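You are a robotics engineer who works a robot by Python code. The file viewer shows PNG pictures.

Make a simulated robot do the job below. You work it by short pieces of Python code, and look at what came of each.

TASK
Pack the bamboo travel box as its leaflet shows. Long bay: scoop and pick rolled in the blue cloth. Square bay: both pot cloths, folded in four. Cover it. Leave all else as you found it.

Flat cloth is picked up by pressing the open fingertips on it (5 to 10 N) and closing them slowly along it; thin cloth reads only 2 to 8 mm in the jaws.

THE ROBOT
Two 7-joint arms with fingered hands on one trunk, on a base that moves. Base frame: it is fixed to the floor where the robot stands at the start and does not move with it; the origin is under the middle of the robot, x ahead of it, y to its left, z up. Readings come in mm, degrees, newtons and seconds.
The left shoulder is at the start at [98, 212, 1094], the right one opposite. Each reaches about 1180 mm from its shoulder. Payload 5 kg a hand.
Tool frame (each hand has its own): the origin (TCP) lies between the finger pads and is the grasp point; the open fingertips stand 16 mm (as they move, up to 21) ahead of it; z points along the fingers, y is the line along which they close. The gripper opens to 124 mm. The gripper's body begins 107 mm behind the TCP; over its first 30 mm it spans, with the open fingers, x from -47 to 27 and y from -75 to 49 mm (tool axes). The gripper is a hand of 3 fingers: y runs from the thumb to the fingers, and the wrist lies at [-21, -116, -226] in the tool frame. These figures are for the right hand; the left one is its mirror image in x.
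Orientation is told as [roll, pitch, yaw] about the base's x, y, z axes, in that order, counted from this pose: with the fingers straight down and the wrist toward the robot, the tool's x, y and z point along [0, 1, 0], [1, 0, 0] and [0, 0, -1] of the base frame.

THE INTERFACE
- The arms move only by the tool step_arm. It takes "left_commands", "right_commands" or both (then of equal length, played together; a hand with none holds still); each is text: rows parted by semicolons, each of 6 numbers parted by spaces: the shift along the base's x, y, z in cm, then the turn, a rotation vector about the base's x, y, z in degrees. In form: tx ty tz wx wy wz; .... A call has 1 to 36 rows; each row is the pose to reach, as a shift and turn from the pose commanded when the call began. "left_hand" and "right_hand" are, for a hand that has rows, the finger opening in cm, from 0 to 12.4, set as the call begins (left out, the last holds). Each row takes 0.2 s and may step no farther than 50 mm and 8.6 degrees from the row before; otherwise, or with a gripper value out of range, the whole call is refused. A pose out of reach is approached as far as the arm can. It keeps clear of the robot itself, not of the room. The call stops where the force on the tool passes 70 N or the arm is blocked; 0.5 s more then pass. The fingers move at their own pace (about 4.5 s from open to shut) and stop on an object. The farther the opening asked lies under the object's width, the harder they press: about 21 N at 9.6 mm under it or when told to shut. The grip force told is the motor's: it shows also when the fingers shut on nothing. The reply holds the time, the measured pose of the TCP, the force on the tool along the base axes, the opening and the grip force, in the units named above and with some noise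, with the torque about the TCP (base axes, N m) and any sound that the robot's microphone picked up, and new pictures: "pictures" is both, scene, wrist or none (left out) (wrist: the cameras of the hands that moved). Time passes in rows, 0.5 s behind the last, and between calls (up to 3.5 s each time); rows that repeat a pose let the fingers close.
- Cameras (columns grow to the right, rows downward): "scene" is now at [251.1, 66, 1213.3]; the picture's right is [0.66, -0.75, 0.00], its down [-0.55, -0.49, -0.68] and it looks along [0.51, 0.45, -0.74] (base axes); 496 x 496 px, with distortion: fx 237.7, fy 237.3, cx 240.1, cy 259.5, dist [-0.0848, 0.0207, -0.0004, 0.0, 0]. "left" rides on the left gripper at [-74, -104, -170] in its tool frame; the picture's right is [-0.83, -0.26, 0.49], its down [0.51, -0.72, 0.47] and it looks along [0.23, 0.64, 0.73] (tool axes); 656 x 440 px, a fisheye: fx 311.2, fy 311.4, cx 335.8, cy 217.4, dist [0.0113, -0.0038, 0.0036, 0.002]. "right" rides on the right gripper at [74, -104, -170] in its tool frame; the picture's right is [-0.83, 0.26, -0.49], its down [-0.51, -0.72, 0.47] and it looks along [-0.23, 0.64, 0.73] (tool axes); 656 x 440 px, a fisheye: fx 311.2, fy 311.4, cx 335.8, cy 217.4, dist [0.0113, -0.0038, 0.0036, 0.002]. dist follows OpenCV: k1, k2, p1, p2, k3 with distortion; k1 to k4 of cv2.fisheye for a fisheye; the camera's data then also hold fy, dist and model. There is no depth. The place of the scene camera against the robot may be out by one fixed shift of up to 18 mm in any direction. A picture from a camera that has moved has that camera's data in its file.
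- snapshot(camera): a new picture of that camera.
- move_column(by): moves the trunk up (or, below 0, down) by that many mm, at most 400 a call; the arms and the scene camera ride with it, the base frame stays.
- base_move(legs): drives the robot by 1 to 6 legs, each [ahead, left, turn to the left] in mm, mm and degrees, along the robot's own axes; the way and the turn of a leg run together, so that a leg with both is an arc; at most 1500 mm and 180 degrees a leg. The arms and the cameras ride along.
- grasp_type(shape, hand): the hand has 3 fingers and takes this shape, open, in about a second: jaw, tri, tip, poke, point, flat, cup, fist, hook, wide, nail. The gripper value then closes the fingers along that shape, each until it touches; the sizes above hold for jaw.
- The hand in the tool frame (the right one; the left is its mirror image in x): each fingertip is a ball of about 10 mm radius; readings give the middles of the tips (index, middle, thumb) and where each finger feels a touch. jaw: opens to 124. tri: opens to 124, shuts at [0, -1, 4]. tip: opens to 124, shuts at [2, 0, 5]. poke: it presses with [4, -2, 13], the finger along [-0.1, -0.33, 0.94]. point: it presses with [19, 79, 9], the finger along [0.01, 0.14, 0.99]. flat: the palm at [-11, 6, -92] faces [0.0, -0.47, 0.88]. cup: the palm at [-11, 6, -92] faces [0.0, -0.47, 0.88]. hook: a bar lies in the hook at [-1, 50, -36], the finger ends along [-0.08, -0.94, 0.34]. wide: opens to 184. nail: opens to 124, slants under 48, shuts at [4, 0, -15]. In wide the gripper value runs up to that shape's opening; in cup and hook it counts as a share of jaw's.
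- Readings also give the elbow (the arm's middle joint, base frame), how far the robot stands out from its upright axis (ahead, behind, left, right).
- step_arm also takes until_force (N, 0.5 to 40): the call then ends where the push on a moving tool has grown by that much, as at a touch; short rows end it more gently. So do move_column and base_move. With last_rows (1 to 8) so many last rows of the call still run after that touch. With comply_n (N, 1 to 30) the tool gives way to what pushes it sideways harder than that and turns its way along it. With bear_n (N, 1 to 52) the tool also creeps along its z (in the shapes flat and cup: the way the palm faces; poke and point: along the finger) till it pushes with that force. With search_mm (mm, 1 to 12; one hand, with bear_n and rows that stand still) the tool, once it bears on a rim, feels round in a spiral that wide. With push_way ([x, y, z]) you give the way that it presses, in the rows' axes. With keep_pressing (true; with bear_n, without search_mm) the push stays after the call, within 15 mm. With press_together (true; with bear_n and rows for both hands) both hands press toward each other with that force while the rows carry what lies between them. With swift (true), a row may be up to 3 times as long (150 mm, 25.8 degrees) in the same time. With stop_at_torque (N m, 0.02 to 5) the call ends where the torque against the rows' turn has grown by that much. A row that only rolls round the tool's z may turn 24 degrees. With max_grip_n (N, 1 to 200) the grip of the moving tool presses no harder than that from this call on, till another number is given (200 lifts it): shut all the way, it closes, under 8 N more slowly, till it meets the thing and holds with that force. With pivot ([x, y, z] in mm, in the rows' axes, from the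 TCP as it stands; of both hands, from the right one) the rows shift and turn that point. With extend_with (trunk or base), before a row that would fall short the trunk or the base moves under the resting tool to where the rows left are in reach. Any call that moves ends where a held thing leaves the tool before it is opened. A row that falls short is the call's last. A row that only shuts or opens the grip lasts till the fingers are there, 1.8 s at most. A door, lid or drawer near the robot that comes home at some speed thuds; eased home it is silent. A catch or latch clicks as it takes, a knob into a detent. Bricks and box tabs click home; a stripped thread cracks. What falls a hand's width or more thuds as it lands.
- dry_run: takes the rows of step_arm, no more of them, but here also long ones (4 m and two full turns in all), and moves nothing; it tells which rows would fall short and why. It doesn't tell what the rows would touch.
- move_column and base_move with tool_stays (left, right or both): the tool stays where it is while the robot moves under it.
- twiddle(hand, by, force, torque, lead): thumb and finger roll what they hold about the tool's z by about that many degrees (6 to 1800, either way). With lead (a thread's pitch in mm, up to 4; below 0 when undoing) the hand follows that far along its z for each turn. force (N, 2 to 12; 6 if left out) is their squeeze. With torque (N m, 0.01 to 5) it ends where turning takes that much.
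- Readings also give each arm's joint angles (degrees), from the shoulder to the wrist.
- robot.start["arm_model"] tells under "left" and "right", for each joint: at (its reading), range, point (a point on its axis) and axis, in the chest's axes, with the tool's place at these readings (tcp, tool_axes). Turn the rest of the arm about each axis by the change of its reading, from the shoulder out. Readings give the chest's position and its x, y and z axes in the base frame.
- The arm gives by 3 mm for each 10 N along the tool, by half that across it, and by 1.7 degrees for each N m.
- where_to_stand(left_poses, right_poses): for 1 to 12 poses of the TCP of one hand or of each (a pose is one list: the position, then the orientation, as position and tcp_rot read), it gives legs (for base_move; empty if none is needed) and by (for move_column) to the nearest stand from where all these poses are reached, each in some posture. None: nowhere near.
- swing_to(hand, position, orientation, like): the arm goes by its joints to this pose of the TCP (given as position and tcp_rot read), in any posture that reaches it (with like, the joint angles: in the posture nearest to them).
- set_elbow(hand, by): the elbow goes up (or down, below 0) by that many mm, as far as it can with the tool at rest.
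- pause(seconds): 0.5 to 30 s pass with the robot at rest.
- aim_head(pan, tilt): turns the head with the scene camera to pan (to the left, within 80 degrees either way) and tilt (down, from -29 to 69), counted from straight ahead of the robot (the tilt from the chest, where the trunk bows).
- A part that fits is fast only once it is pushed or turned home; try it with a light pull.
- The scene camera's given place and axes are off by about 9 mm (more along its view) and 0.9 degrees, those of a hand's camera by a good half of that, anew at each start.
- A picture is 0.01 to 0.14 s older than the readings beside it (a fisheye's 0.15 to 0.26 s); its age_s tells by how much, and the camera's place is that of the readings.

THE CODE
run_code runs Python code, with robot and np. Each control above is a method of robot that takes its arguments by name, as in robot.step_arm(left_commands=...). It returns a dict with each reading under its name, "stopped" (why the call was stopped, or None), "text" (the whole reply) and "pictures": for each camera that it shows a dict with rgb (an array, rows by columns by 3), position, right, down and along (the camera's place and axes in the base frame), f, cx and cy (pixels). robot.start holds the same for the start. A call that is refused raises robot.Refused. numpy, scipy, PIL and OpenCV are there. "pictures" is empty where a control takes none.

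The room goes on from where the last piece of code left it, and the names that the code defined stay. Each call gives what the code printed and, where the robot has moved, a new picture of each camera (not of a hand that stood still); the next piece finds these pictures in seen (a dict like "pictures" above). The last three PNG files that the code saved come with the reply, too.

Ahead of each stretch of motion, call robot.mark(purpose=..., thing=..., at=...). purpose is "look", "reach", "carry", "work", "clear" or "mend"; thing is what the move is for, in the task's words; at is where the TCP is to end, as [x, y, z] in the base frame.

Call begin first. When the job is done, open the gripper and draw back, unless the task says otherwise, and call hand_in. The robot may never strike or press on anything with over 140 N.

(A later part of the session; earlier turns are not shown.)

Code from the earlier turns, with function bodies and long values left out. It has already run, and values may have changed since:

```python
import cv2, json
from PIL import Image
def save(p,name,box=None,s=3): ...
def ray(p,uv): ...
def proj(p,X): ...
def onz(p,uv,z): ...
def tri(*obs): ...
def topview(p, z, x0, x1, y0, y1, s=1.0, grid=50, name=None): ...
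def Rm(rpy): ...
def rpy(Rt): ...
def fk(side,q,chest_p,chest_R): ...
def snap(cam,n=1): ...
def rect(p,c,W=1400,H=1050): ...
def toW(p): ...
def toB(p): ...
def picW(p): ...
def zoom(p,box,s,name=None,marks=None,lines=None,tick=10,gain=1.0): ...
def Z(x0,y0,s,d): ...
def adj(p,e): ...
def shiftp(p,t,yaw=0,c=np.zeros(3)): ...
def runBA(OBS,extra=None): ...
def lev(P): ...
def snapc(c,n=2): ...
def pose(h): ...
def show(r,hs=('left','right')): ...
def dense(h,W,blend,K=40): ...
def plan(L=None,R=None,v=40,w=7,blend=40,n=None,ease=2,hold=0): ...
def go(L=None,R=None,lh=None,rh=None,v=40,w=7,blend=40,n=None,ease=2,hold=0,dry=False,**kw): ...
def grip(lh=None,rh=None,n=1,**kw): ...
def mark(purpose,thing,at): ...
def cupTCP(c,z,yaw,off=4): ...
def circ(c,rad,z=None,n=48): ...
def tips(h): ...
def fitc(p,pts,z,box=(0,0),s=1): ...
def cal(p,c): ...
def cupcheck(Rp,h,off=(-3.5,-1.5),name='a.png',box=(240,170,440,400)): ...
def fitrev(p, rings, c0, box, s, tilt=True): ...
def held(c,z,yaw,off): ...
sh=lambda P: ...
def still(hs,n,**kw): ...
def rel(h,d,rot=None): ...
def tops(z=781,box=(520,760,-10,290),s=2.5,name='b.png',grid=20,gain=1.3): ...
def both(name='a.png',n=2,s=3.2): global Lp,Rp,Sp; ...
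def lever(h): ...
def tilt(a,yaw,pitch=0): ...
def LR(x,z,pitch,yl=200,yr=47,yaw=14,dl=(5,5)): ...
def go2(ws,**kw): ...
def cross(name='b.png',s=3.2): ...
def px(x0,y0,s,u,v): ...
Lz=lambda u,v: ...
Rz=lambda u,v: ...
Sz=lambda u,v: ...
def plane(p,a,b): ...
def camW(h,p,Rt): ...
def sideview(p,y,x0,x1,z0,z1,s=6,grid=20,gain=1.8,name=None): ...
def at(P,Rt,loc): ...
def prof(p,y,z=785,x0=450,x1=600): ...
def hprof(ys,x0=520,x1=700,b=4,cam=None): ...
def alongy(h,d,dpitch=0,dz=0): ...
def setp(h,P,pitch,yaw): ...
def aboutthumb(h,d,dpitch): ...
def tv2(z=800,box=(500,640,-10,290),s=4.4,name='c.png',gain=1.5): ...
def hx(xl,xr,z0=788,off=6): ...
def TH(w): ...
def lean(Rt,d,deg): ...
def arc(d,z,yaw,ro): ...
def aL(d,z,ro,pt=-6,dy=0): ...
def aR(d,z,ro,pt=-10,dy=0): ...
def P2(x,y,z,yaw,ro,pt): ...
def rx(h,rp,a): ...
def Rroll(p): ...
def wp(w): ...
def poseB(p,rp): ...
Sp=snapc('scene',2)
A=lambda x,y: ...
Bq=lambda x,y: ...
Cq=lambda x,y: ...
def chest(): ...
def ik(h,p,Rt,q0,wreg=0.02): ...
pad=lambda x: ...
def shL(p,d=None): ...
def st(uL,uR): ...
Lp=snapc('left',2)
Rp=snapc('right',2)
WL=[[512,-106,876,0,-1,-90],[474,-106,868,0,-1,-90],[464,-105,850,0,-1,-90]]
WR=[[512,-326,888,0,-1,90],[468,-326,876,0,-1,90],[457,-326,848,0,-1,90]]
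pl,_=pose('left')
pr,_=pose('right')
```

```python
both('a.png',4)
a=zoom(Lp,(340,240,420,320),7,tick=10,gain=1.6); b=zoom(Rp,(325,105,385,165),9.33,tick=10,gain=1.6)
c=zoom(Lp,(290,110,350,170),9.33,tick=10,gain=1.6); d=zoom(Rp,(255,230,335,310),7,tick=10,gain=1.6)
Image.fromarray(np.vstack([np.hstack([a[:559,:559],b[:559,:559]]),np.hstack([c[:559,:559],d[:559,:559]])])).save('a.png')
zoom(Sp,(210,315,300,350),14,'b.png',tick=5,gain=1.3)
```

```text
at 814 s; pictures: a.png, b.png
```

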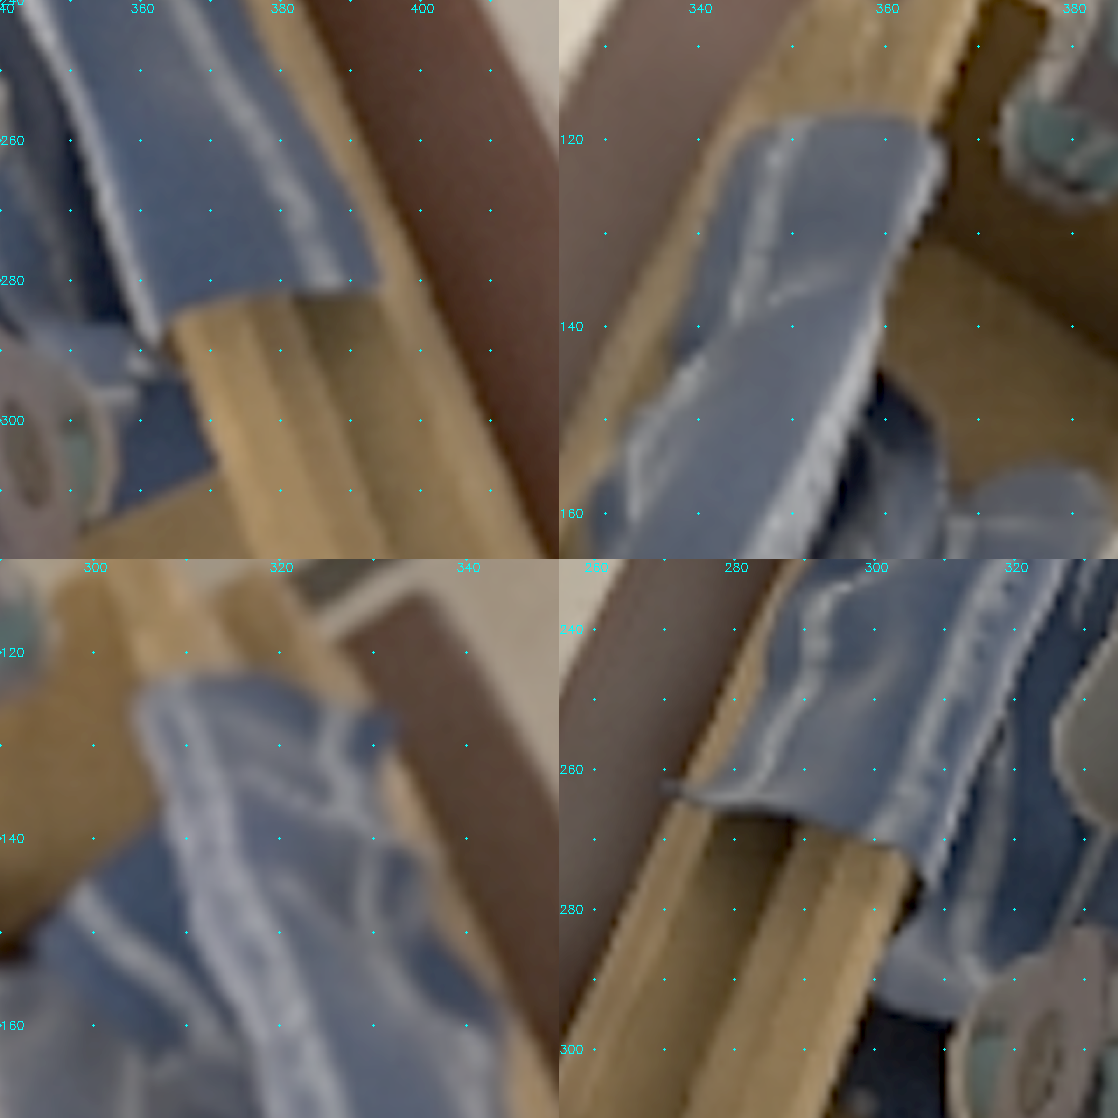

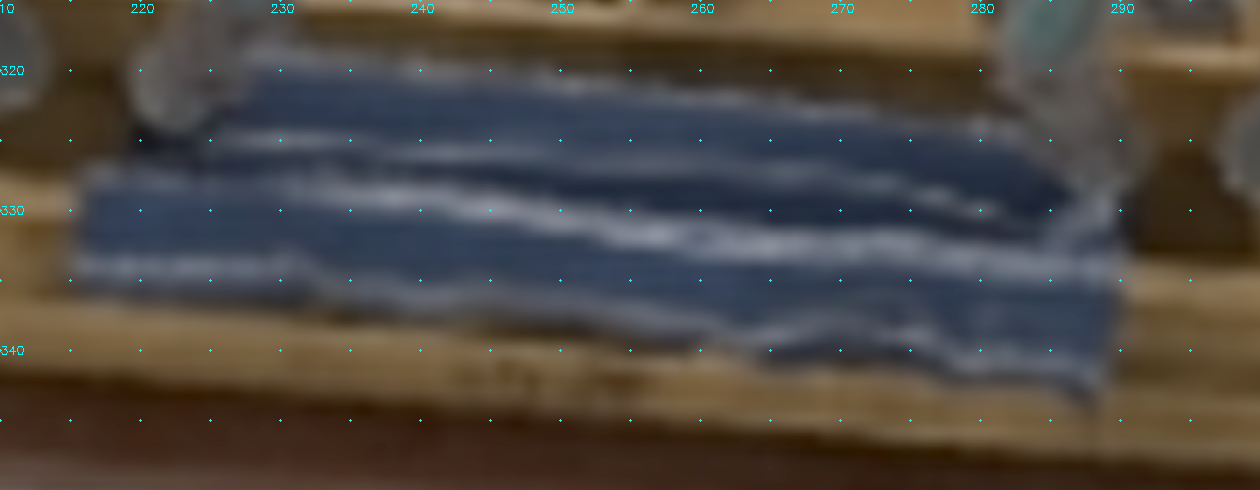

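```python
pts={'L corner':((394.5,281),(343.5,119.5)),'L s1':((387,281.5),(350.3,118)),'L s2':((362,289),(365.5,121)),
'R corner':((332.5,127.5),(269.5,262.5)),'R s1':((326,125.5),(281,265)),'R s2':((309,123),(300.5,269))}
for k,(a,b) in pts.items(): print(k,*st(a,b))
print('L corner w scene',tri((shL(Lp),(394.5,281)),(Sp,(215.5,336))),'R',tri((Rp,(269.5,262.5)),(Sp,(287.5,343.5))))
print('lip L', onz(Lp,[(365,287),(376,284),(375.5,316),(395,320)],835), 'lip R',onz(Rp,[(304,277),(289,268),(295,300),(278,300)],830.5))
```

```text
L corner [420.1 -87.6 817.9] [1.9 1.9]
L s1 [425.2 -86.8 825.2] [0.9 0.9]
L s2 [443.4 -86.5 834.4] [0.7 0.7]
R corner [ 414.  -321.7  810.8] [0.7 0.7]
R s1 [ 420.8 -323.   818.5] [0.8 0.8]
R s2 [ 434.9 -326.3  833.9] [0.8 0.8]
L corner w scene (array([422.8, -85.6, 825.6]), array([2.6, 2.6])) R (array([ 417.6, -319.9,  813.9]), array([5.4, 5.4]))
lip L [[448.7 -88.3 835. ]
 [439.7 -86.  835. ]
 [448.8 -62.6 835. ]
 [436.4 -53.  835. ]] lip R [[ 440.  -329.3  830.5]
 [ 426.1 -328.6  830.5]
 [ 439.6 -350.6  830.5]
 [ 427.5 -356.9  830.5]]
at 814 s; pictures: none, as the robot has not moved
```

```python
Rq=Rm([0,-48,0])
def thp(T,Rt,w,back=0): 
    p,_=at(T,Rt,TH(w)); return (p-back*Rt[:,2],Rt)
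TL=[410,-99,811]; TR=[401,-311,805]
mark('reach','blue cloth',[420,-205,830])
WL=[[425,-88,885,0,-15,-55],thp(TL,Rq,32,30)]; WR=[[417,-328,880,0,-15,55],thp(TR,Rq,32,30)]
print(robot.dry_run(**plan(WL,WR,30,7.5))['text'])
r=go(L=WL,R=WR,v=30,w=7.5,lh=32,rh=32)
print(tips('left'),tips('right'))
both('a.png',3)
zoom(Sp,(200,300,320,380),10,'b.png',tick=0,gain=1.3)
```

```text
every row is in reach
left fingertips at the last pose, as now bent (base frame): [[612.0, 806.0, 864.0], [614.0, 869.0, 889.0], [608.0, 834.0, 837.0]]
right fingertips at the last pose, as now bent (base frame): [[407.0, 773.0, 858.0], [380.0, 829.0, 883.0], [399.0, 798.0, 831.0]]
L p [402.8 -99.3 853.9] rpy [ -0.4 -47.7   0.1] F [0.8 0.3 0.9] T [  0.  21. -14.] w 31.8 g 0.2 elb [-252.   92.  923.]
R p [ 393.8 -310.9  848.2] rpy [ -0.3 -48.    0.3] F [ 0.4 -1.1 -1.2] T [  5. -15.  26.] w 31.2 g 0.1 elb [-238. -547.  932.]
t 820.8 stopped: None ["left joints allow a turn about the tool's z of: [290.0, -10.0]", "right joints allow a turn about the tool's z of: [20.0, -290.0]"]
[[424.3 -99.6 870.1]
 [357.9 -85.7 889.4]
 [387.5 -98.8 832.2]] [[ 414.9 -309.9  864.9]
 [ 349.1 -323.8  883.7]
 [ 377.9 -311.3  826.1]]
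at 821 s; pictures: scene, right, left, a.png, b.png
```

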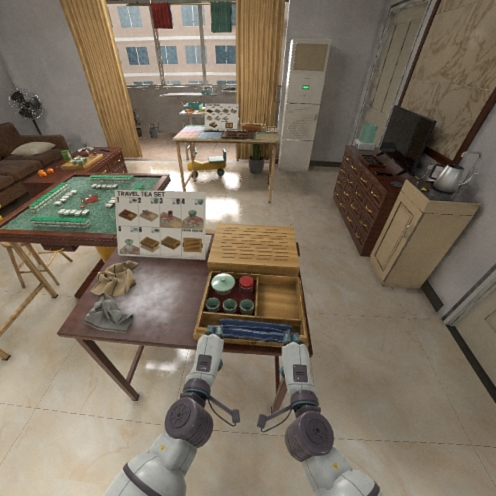

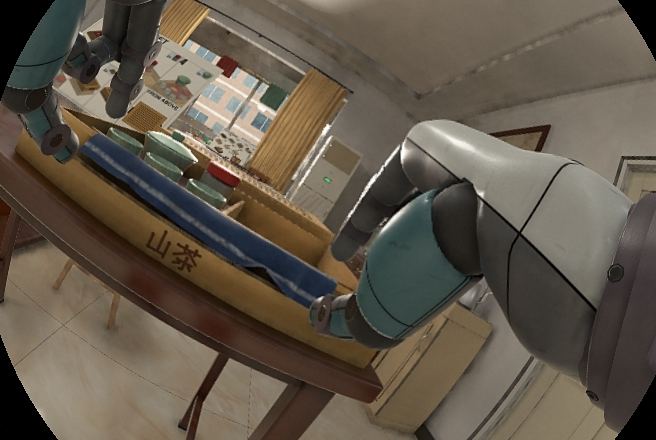

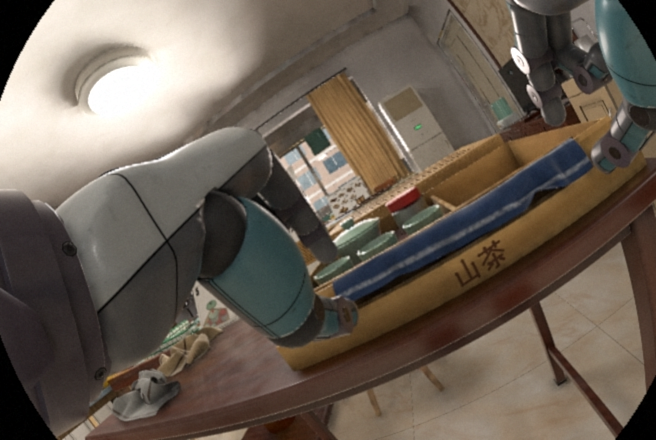

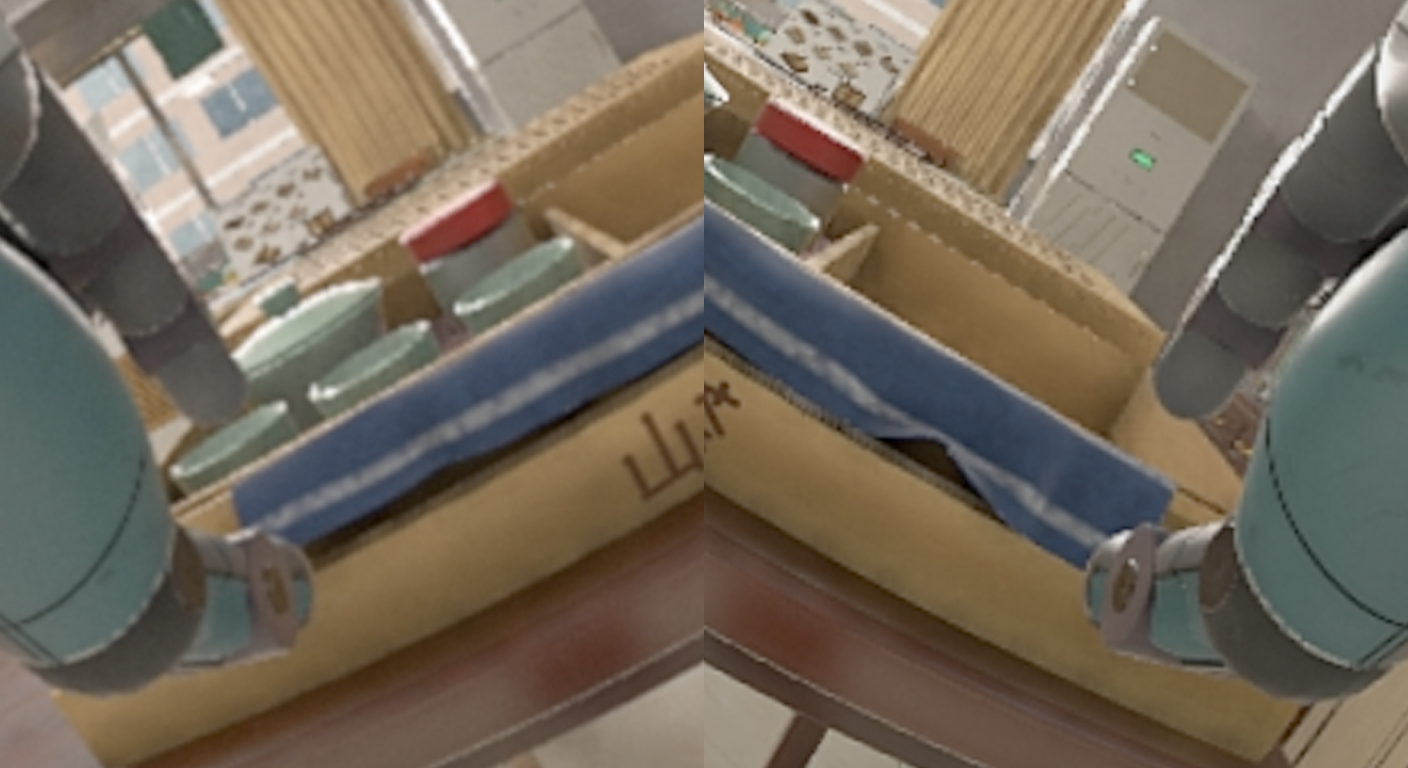

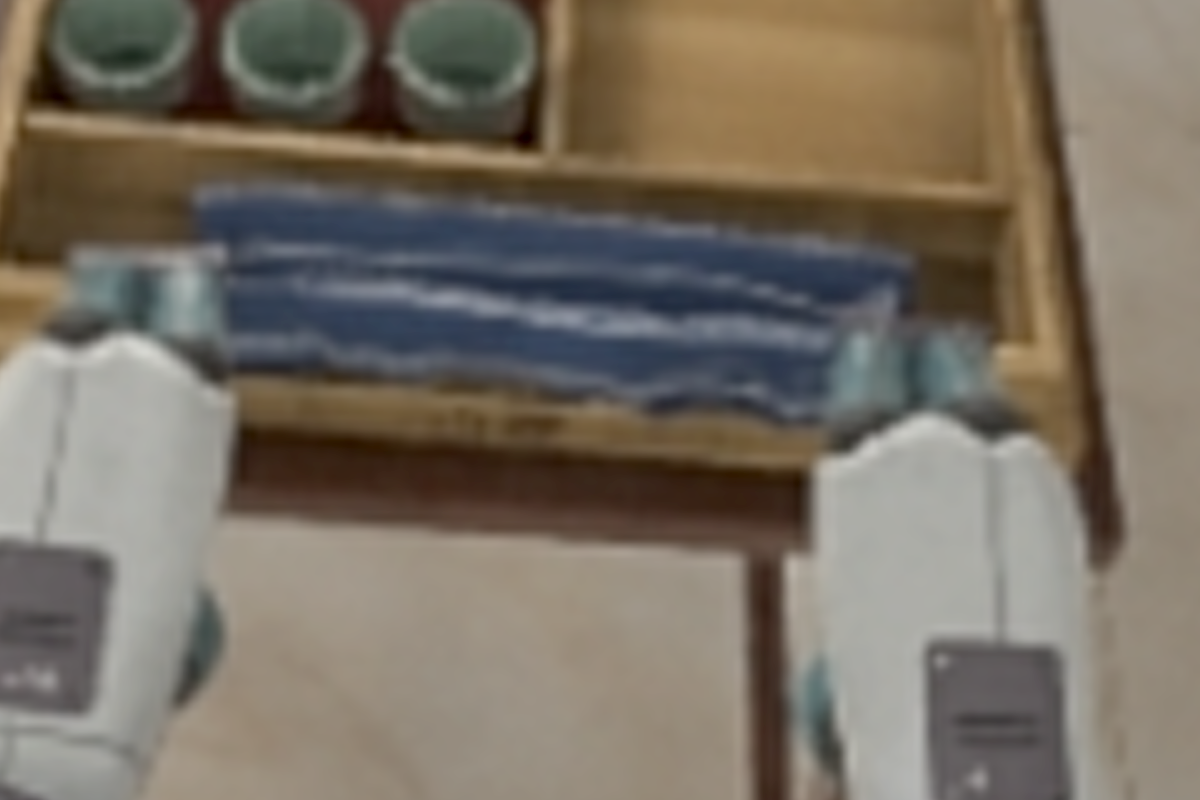

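```python
def frontview(p,x,y0,y1,z0,z1,s=6,grid=10,gain=1.5):
    ys=np.arange(y1,y0,-1/s); zs=np.arange(z1,z0,-1/s); Zg,Y=np.meshgrid(zs,ys,indexing='ij')
    uv=proj(p,np.stack([np.full_like(Y,x),Y,Zg],-1)).astype(np.float32)
    im=cv2.remap(p['rgb'],uv[...,0],uv[...,1],cv2.INTER_CUBIC); im=(255*(im/255.)**(1/gain)).astype(np.uint8); ov=im.copy()
    for y in range(int(np.ceil(y0/grid)*grid),int(y1),grid):
        c=int((y1-y)*s); cv2.line(ov,(c,0),(c,im.shape[0]),(255,255,0),1); [cv2.putText(q,str(y),(c+2,12),0,0.4,(255,255,255),1) for q in (im,ov) if y%(2*grid)==0]
    for z in range(int(np.ceil(z0/grid)*grid),int(z1),grid):
        c=int((z1-z)*s); cv2.line(ov,(0,c),(im.shape[1],c),(255,255,0),1); [cv2.putText(q,str(z),(2,c-2),0,0.4,(255,255,255),1) for q in (im,ov)]
    return cv2.addWeighted(im,0.82,ov,0.18,0)
Image.fromarray(np.vstack([frontview(Lp,423,-360,-60,770,860,4.6),frontview(Rp,415,-360,-60,770,860,4.6)])).save('a.png')
print(Lp['position'],Rp['position'])
```

```text
[ 203.2 -172.2  890.4] [ 193.9 -239.   881.3]
at 821 s; pictures: a.png
```

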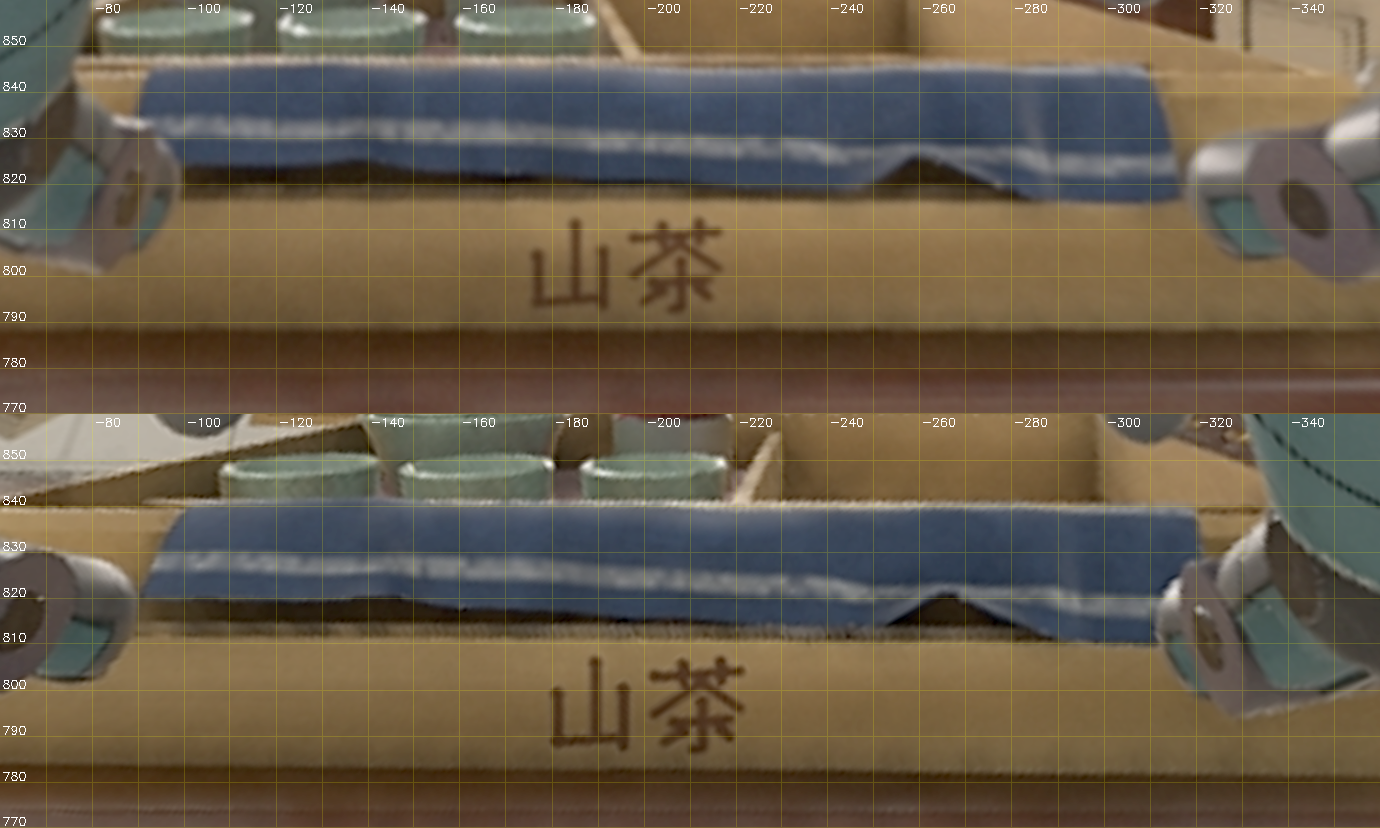

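```python
RL=Rm([0,-48,-8]); RR=Rm([0,-48,14])
w=31.5
WL=[thp([400,-101,816],RL,w),thp([410,-101,813],RL,w),thp([413.5,-101,822],RL,w),thp([419,-101,829],RL,w),thp([423,-101,835],RL,w)]
WR=[thp([392,-268,812],RR,w),thp([402,-267,807],RR,w),thp([407,-267,816],RR,w),thp([413,-270,823],RR,w),thp([415,-282,827],RR,w)]
r=go(L=WL,R=WR,v=[16,8,6,6,7],blend=4,ease=1)
print(tips('left'),tips('right'))
both('a.png',2)
Image.fromarray(np.vstack([frontview(Lp,423,-360,-60,790,880,4.6),frontview(Rp,415,-360,-60,790,880,4.6)])).save('b.png')
```

```text
L p [ 438.5 -103.   857.4] rpy [  0.6 -48.2  -8.4] F [0.7 0.6 1. ] T [  0.  21. -20.] w 31.8 g 0.1 elb [-194.  157.  924.]
R p [ 430.1 -277.8  848.9] rpy [  0.1 -48.   13.8] F [ 1.2 -1.  -1. ] T [ 8. -8. 26.] w 31.2 g 0.1 elb [-166. -609.  938.]
t 823.5 stopped: None ["left joints allow a turn about the tool's z of: [310.0, -20.0]", "right joints allow a turn about the tool's z of: [40.0, -130.0]"]
[[ 459.6 -106.4  873.7]
 [ 395.4  -83.9  892.6]
 [ 423.6 -100.3  835.5]] [[ 450.3 -271.9  865.6]
 [ 389.7 -301.2  884.3]
 [ 414.7 -281.9  826.8]]
at 824 s; pictures: scene, right, left, a.png, b.png
```

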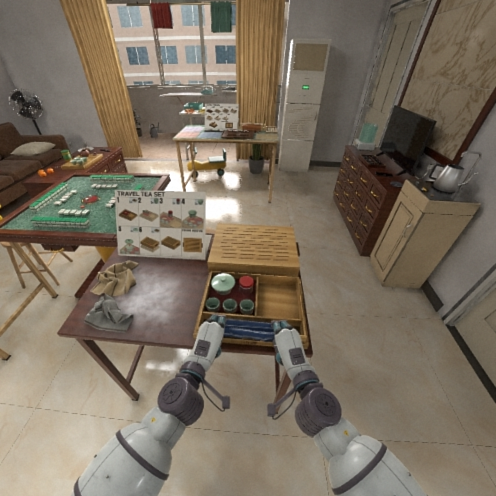

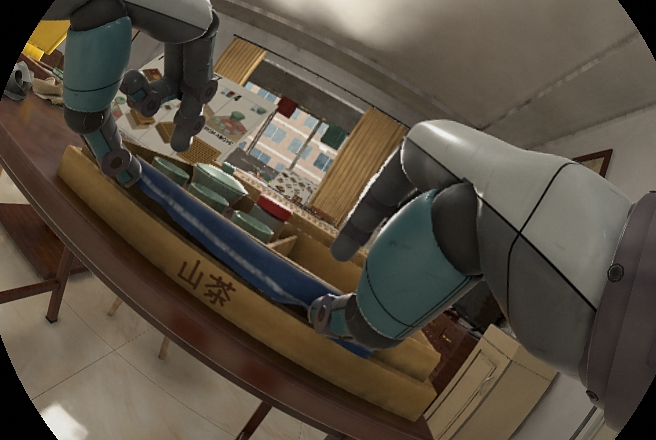

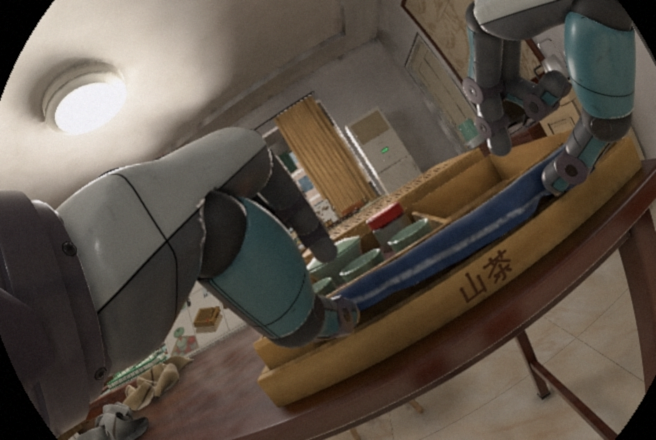

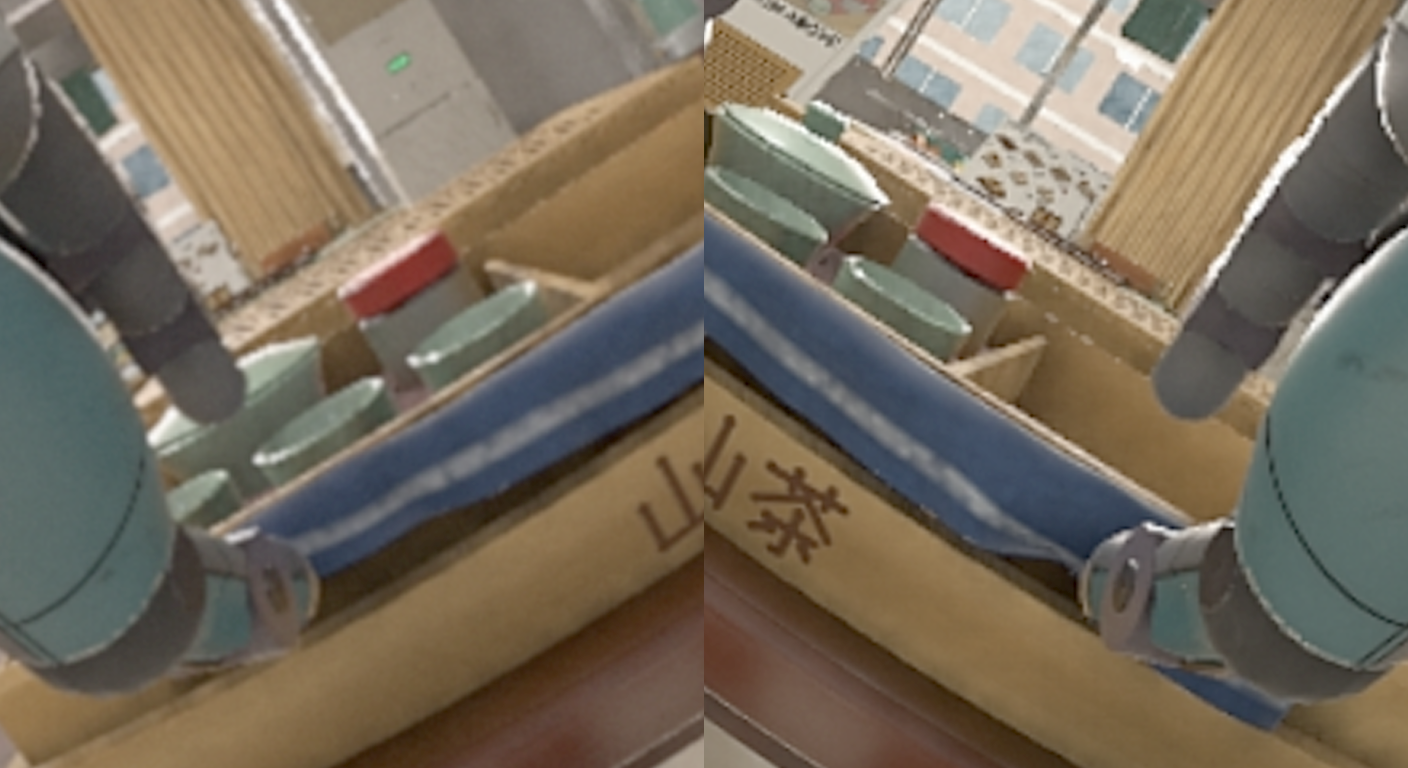

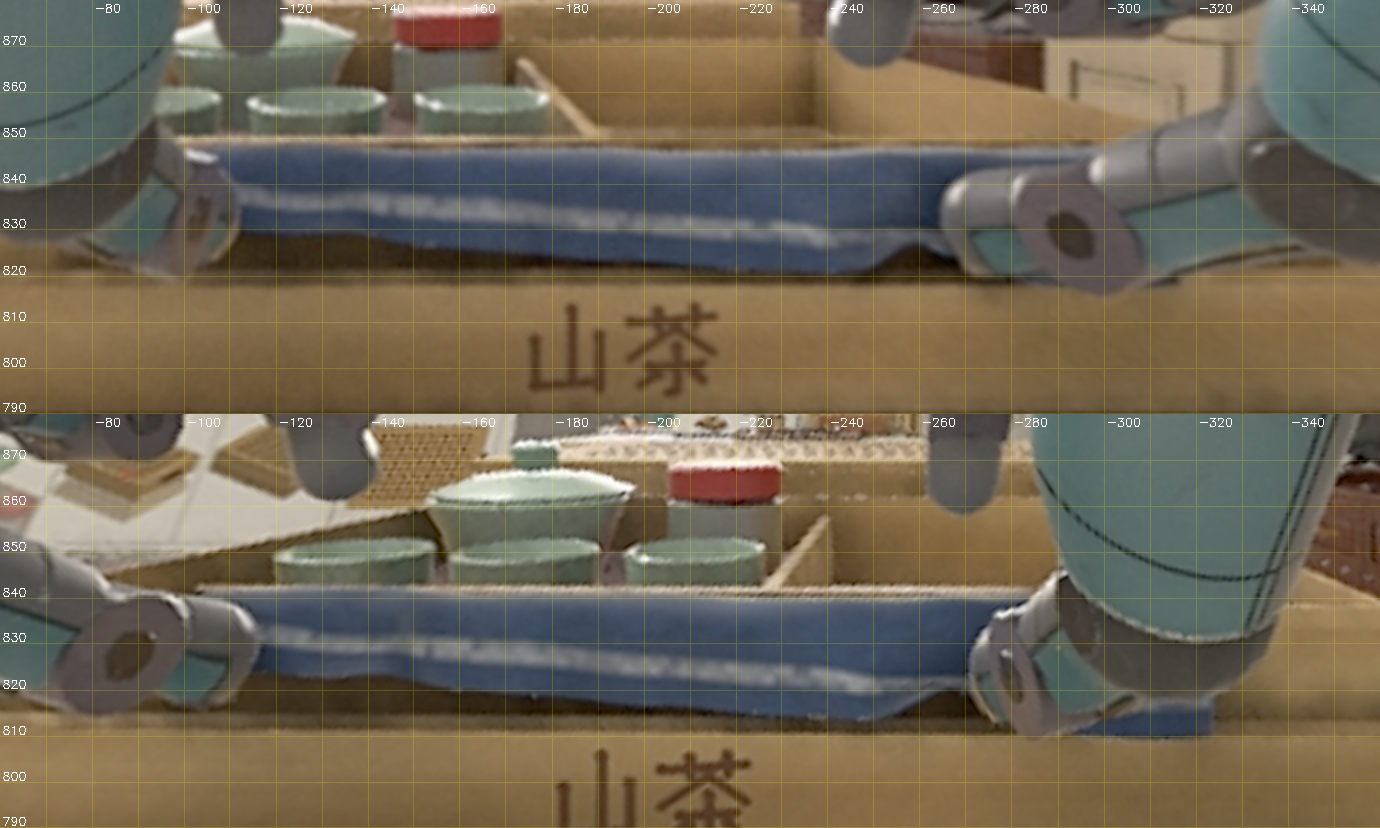

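```python
RL=Rm([0,-9,-5]); RR=Rm([0,-25,6])
WL=[thp([421,-100,834],Rm([0,-30,-6]),26),thp([423,-100,832.5],RL,23)]
WR=[thp([408,-297,827],Rm([0,-37,10]),27),thp([413,-310,823],RR,24)]
mark('mend','blue cloth',[438,-205,840])
r=go(L=WL,R=WR,v=10,w=6,blend=4,ease=1,lh=23,rh=24,until_force=3)
print(tips('left'),tips('right'))
both('a.png',2)
```

```text
L p [ 443.9 -102.   839.4] rpy [ 0.  -8.6 -5.1] F [0.1 0.2 0. ] T [-4.  2. -3.] w 21.8 g 0.0 elb [-18. 228. 951.]
R p [ 431.2 -308.2  835.7] rpy [  0.2 -25.    6.3] F [ 1.  -0.3 -0.5] T [ 3.  5. 11.] w 22.1 g 0.1 elb [ -74. -669.  966.]
t 825.7 stopped: None ["left joints allow a turn about the tool's z of: [270.0, -90.0]", "right joints allow a turn about the tool's z of: [60.0, -260.0]"]
[[ 465.1 -106.2  836.9]
 [ 432.5  -89.1  894.9]
 [ 422.6 -100.3  833.3]] [[ 453.7 -303.6  841.2]
 [ 405.5 -324.3  885.8]
 [ 412.  -309.3  823. ]]
at 826 s; pictures: scene, right, left, a.png
```

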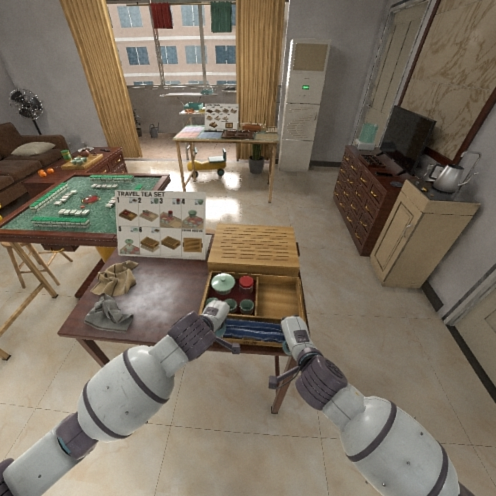

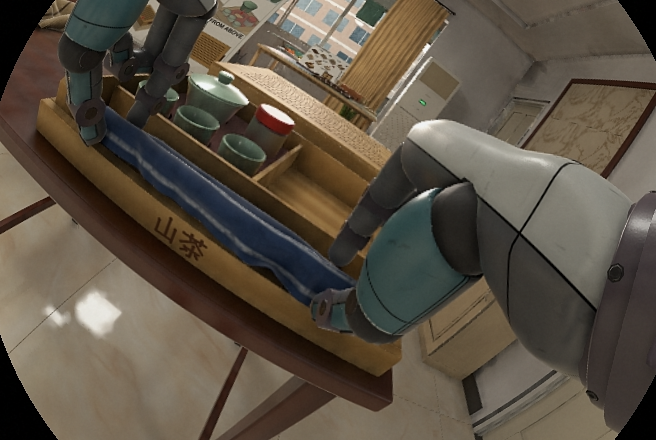

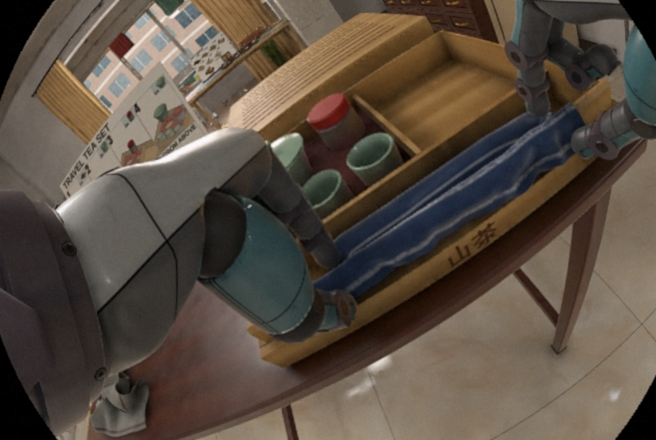

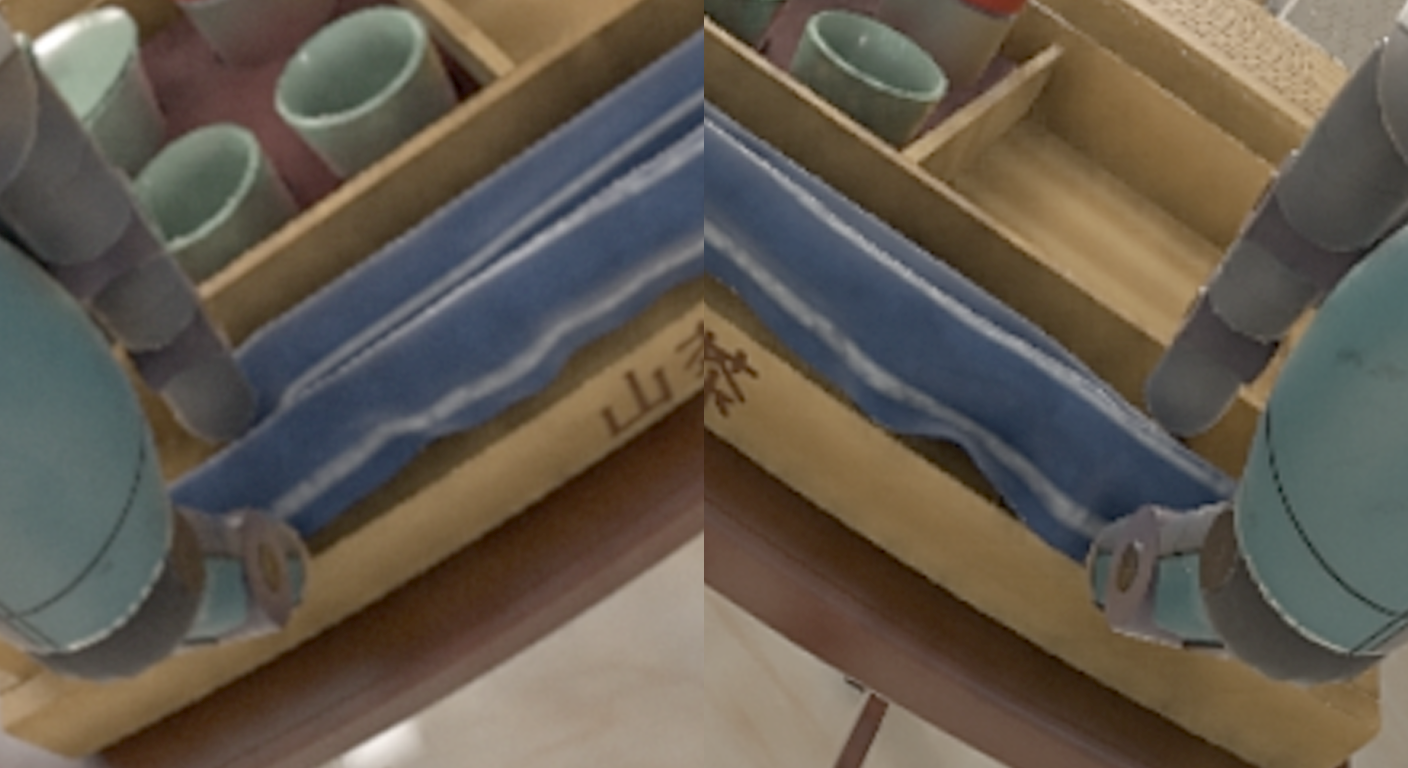

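```python
pl,Rl=pose('left'); pr,Rr=pose('right')
r=go(L=[(pl+[0,0,-3],Rl)],R=[(pr+[1,0,-2.5],Rr)],n=2,ease=0.5,hold=5,lh=0,rh=0,max_grip_n=3)
print(tips('left'),tips('right'))
```

```text
L p [ 445.  -102.5  838.7] rpy [-0.1 -8.7 -5. ] F [ 4.1 -1.2  3.8] T [ 0. 11.  2.] w 0.0 g 3.1 elb [-18. 227. 950.]
R p [ 433.6 -308.4  834.3] rpy [  0.3 -25.    6.2] F [ 1.5 -0.3  2.6] T [8. 4. 7.] w 0.0 g 2.7 elb [ -72. -669.  966.]
t 827.6 stopped: None ['left_touch: [[-4.8, 1.7, 3.2], -, [1.3, -6.2, 5.8]]', 'right_touch: [[4.0, 7.6, 5.2], -, -]', "left joints allow a turn about the tool's z of: [270.0, -90.0]", "right joints allow a turn about the tool's z of: [60.0, -260.0]"]
[[ 455.7 -106.1  833.8]
 [ 432.5  -89.7  900.2]
 [ 429.8 -101.3  831.1]] [[ 451.4 -304.2  834.6]
 [ 404.9 -325.   890.4]
 [ 424.2 -309.4  824.3]]
at 828 s; pictures: scene, right, left
```

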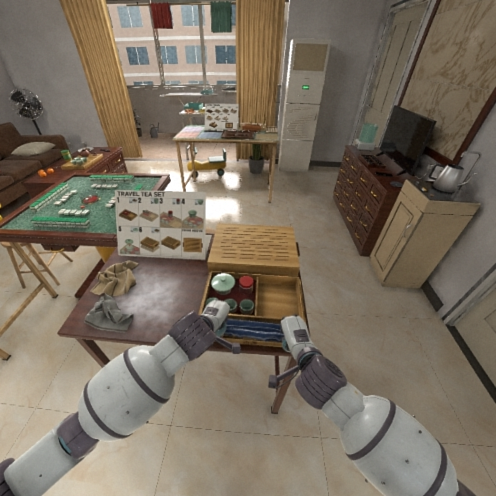

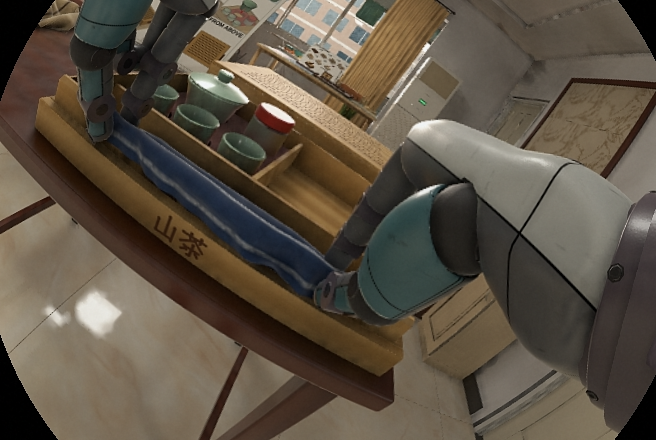

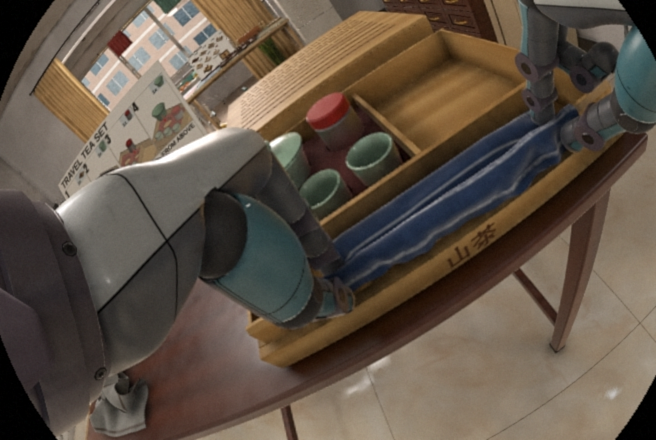

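```python
pl,Rl=pose('left'); pr,Rr=pose('right')
r=go(L=[(pl+[1.5,0,3],Rl),(pl+[1,0,17],Rl)],R=[(pr+[1,0,3],Rr),(pr+[0,0,17],Rr)],n=10,ease=0.5,blend=1)
print(tips('left'),tips('right'))
both('a.png',2)
```

```text
L p [ 445.3 -102.2  853.7] rpy [-0.  -8.7 -5.1] F [ 0.5  0.2 -0.2] T [-5.  4. -6.] w 0.0 g 2.9 elb [-13. 227. 952.]
R p [ 433.7 -308.1  850.6] rpy [  0.2 -25.    6.3] F [ 0.8 -0.5 -0.7] T [ 6.  1. 13.] w 0.0 g 3.3 elb [ -67. -672.  968.]
t 830.0 stopped: None ["left joints allow a turn about the tool's z of: [270.0, -90.0]", "right joints allow a turn about the tool's z of: [70.0, -260.0]"]
[[ 451.8 -107.3  848.4]
 [ 432.8  -88.2  917. ]
 [ 433.  -101.   847.7]] [[ 445.  -303.5  849.4]
 [ 405.  -324.7  906.7]
 [ 427.7 -309.   843.5]]
at 830 s; pictures: scene, right, left, a.png
```

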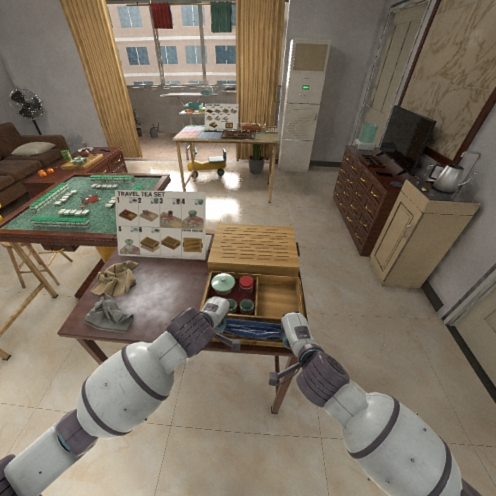

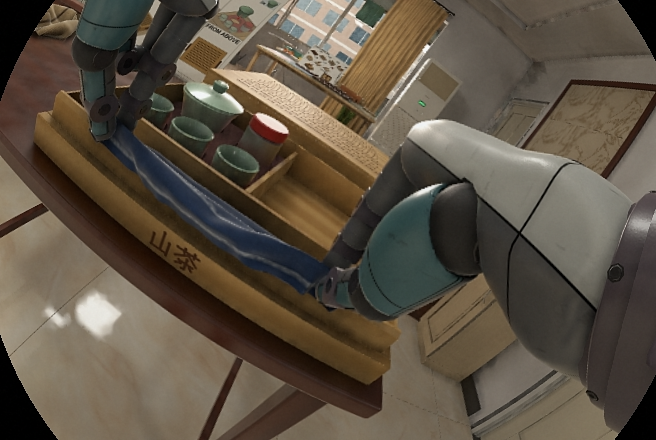

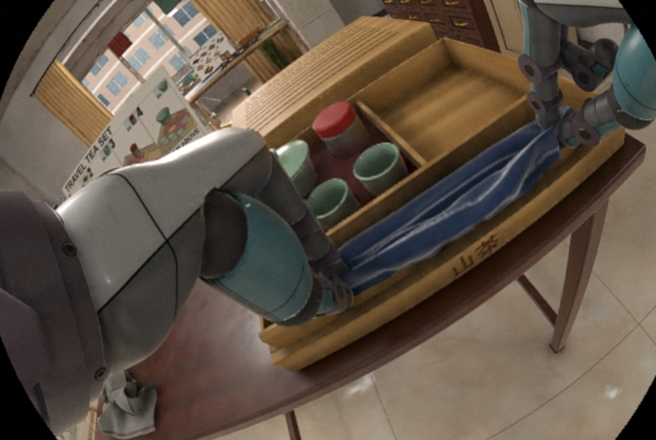

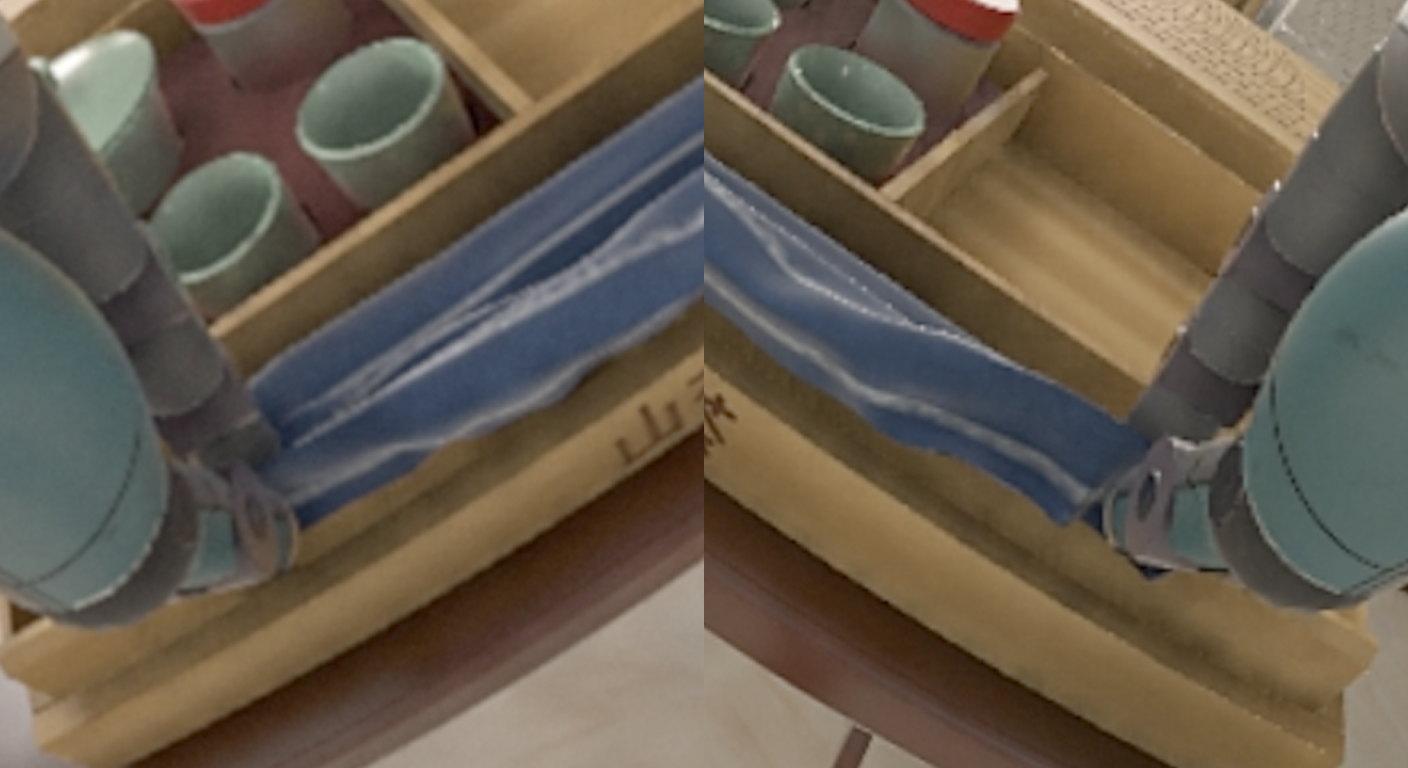

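```python
mark('work','blue cloth',[490,-205,830])
r=grip(lh=0,rh=0,n=2,max_grip_n=14)
pl,Rl=pose('left'); pr,Rr=pose('right')
r=go(L=[([434,-101,864],Rm([0,-9,-5]))],R=[([425,-309,860],Rm([0,-15,6]))],n=4,ease=0.5)
print(tips('left'),tips('right'))
both('a.png',2)
zoom(Sp,(200,290,320,370),10,'b.png',tick=0,gain=1.3)
```

```text
L p [ 445.5 -102.1  853.6] rpy [-0.  -8.7 -5.1] F [0.2 0.2 0. ] T [-5.  1. -4.] w 0.0 g 14.1 elb [-13. 227. 952.]
R p [ 433.8 -308.1  850.4] rpy [  0.2 -25.    6.3] F [ 0.7 -0.9 -1. ] T [11. -5. 18.] w 0.0 g 14.3 elb [ -67. -672.  968.]
t 830.9 stopped: None ["left joints allow a turn about the tool's z of: [270.0, -90.0]", "right joints allow a turn about the tool's z of: [70.0, -260.0]"]
L p [ 433.6 -101.9  864. ] rpy [ 0.  -9.2 -4.6] F [ 0.5 -3.  -0.3] T [-6.  4. -2.] w 0.0 g 14.3 elb [-21. 229. 951.]
R p [ 424.3 -308.5  859.6] rpy [ -0.4 -14.9   6. ] F [ 0.4  3.6 -0.7] T [-4.  1.  0.] w 0.0 g 13.5 elb [ -29. -676.  976.]
t 832.4 stopped: None ["left joints allow a turn about the tool's z of: [280.0, -80.0]", "right joints allow a turn about the tool's z of: [90.0, -290.0]"]
[[ 430.8 -106.7  860.4]
 [ 420.3  -88.4  933. ]
 [ 431.7  -89.6  862.8]] [[ 434.5 -305.4  856.4]
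 [ 405.  -322.8  927.5]
 [ 417.1 -309.6  853.6]]
at 833 s; pictures: scene, right, left, a.png, b.png
```

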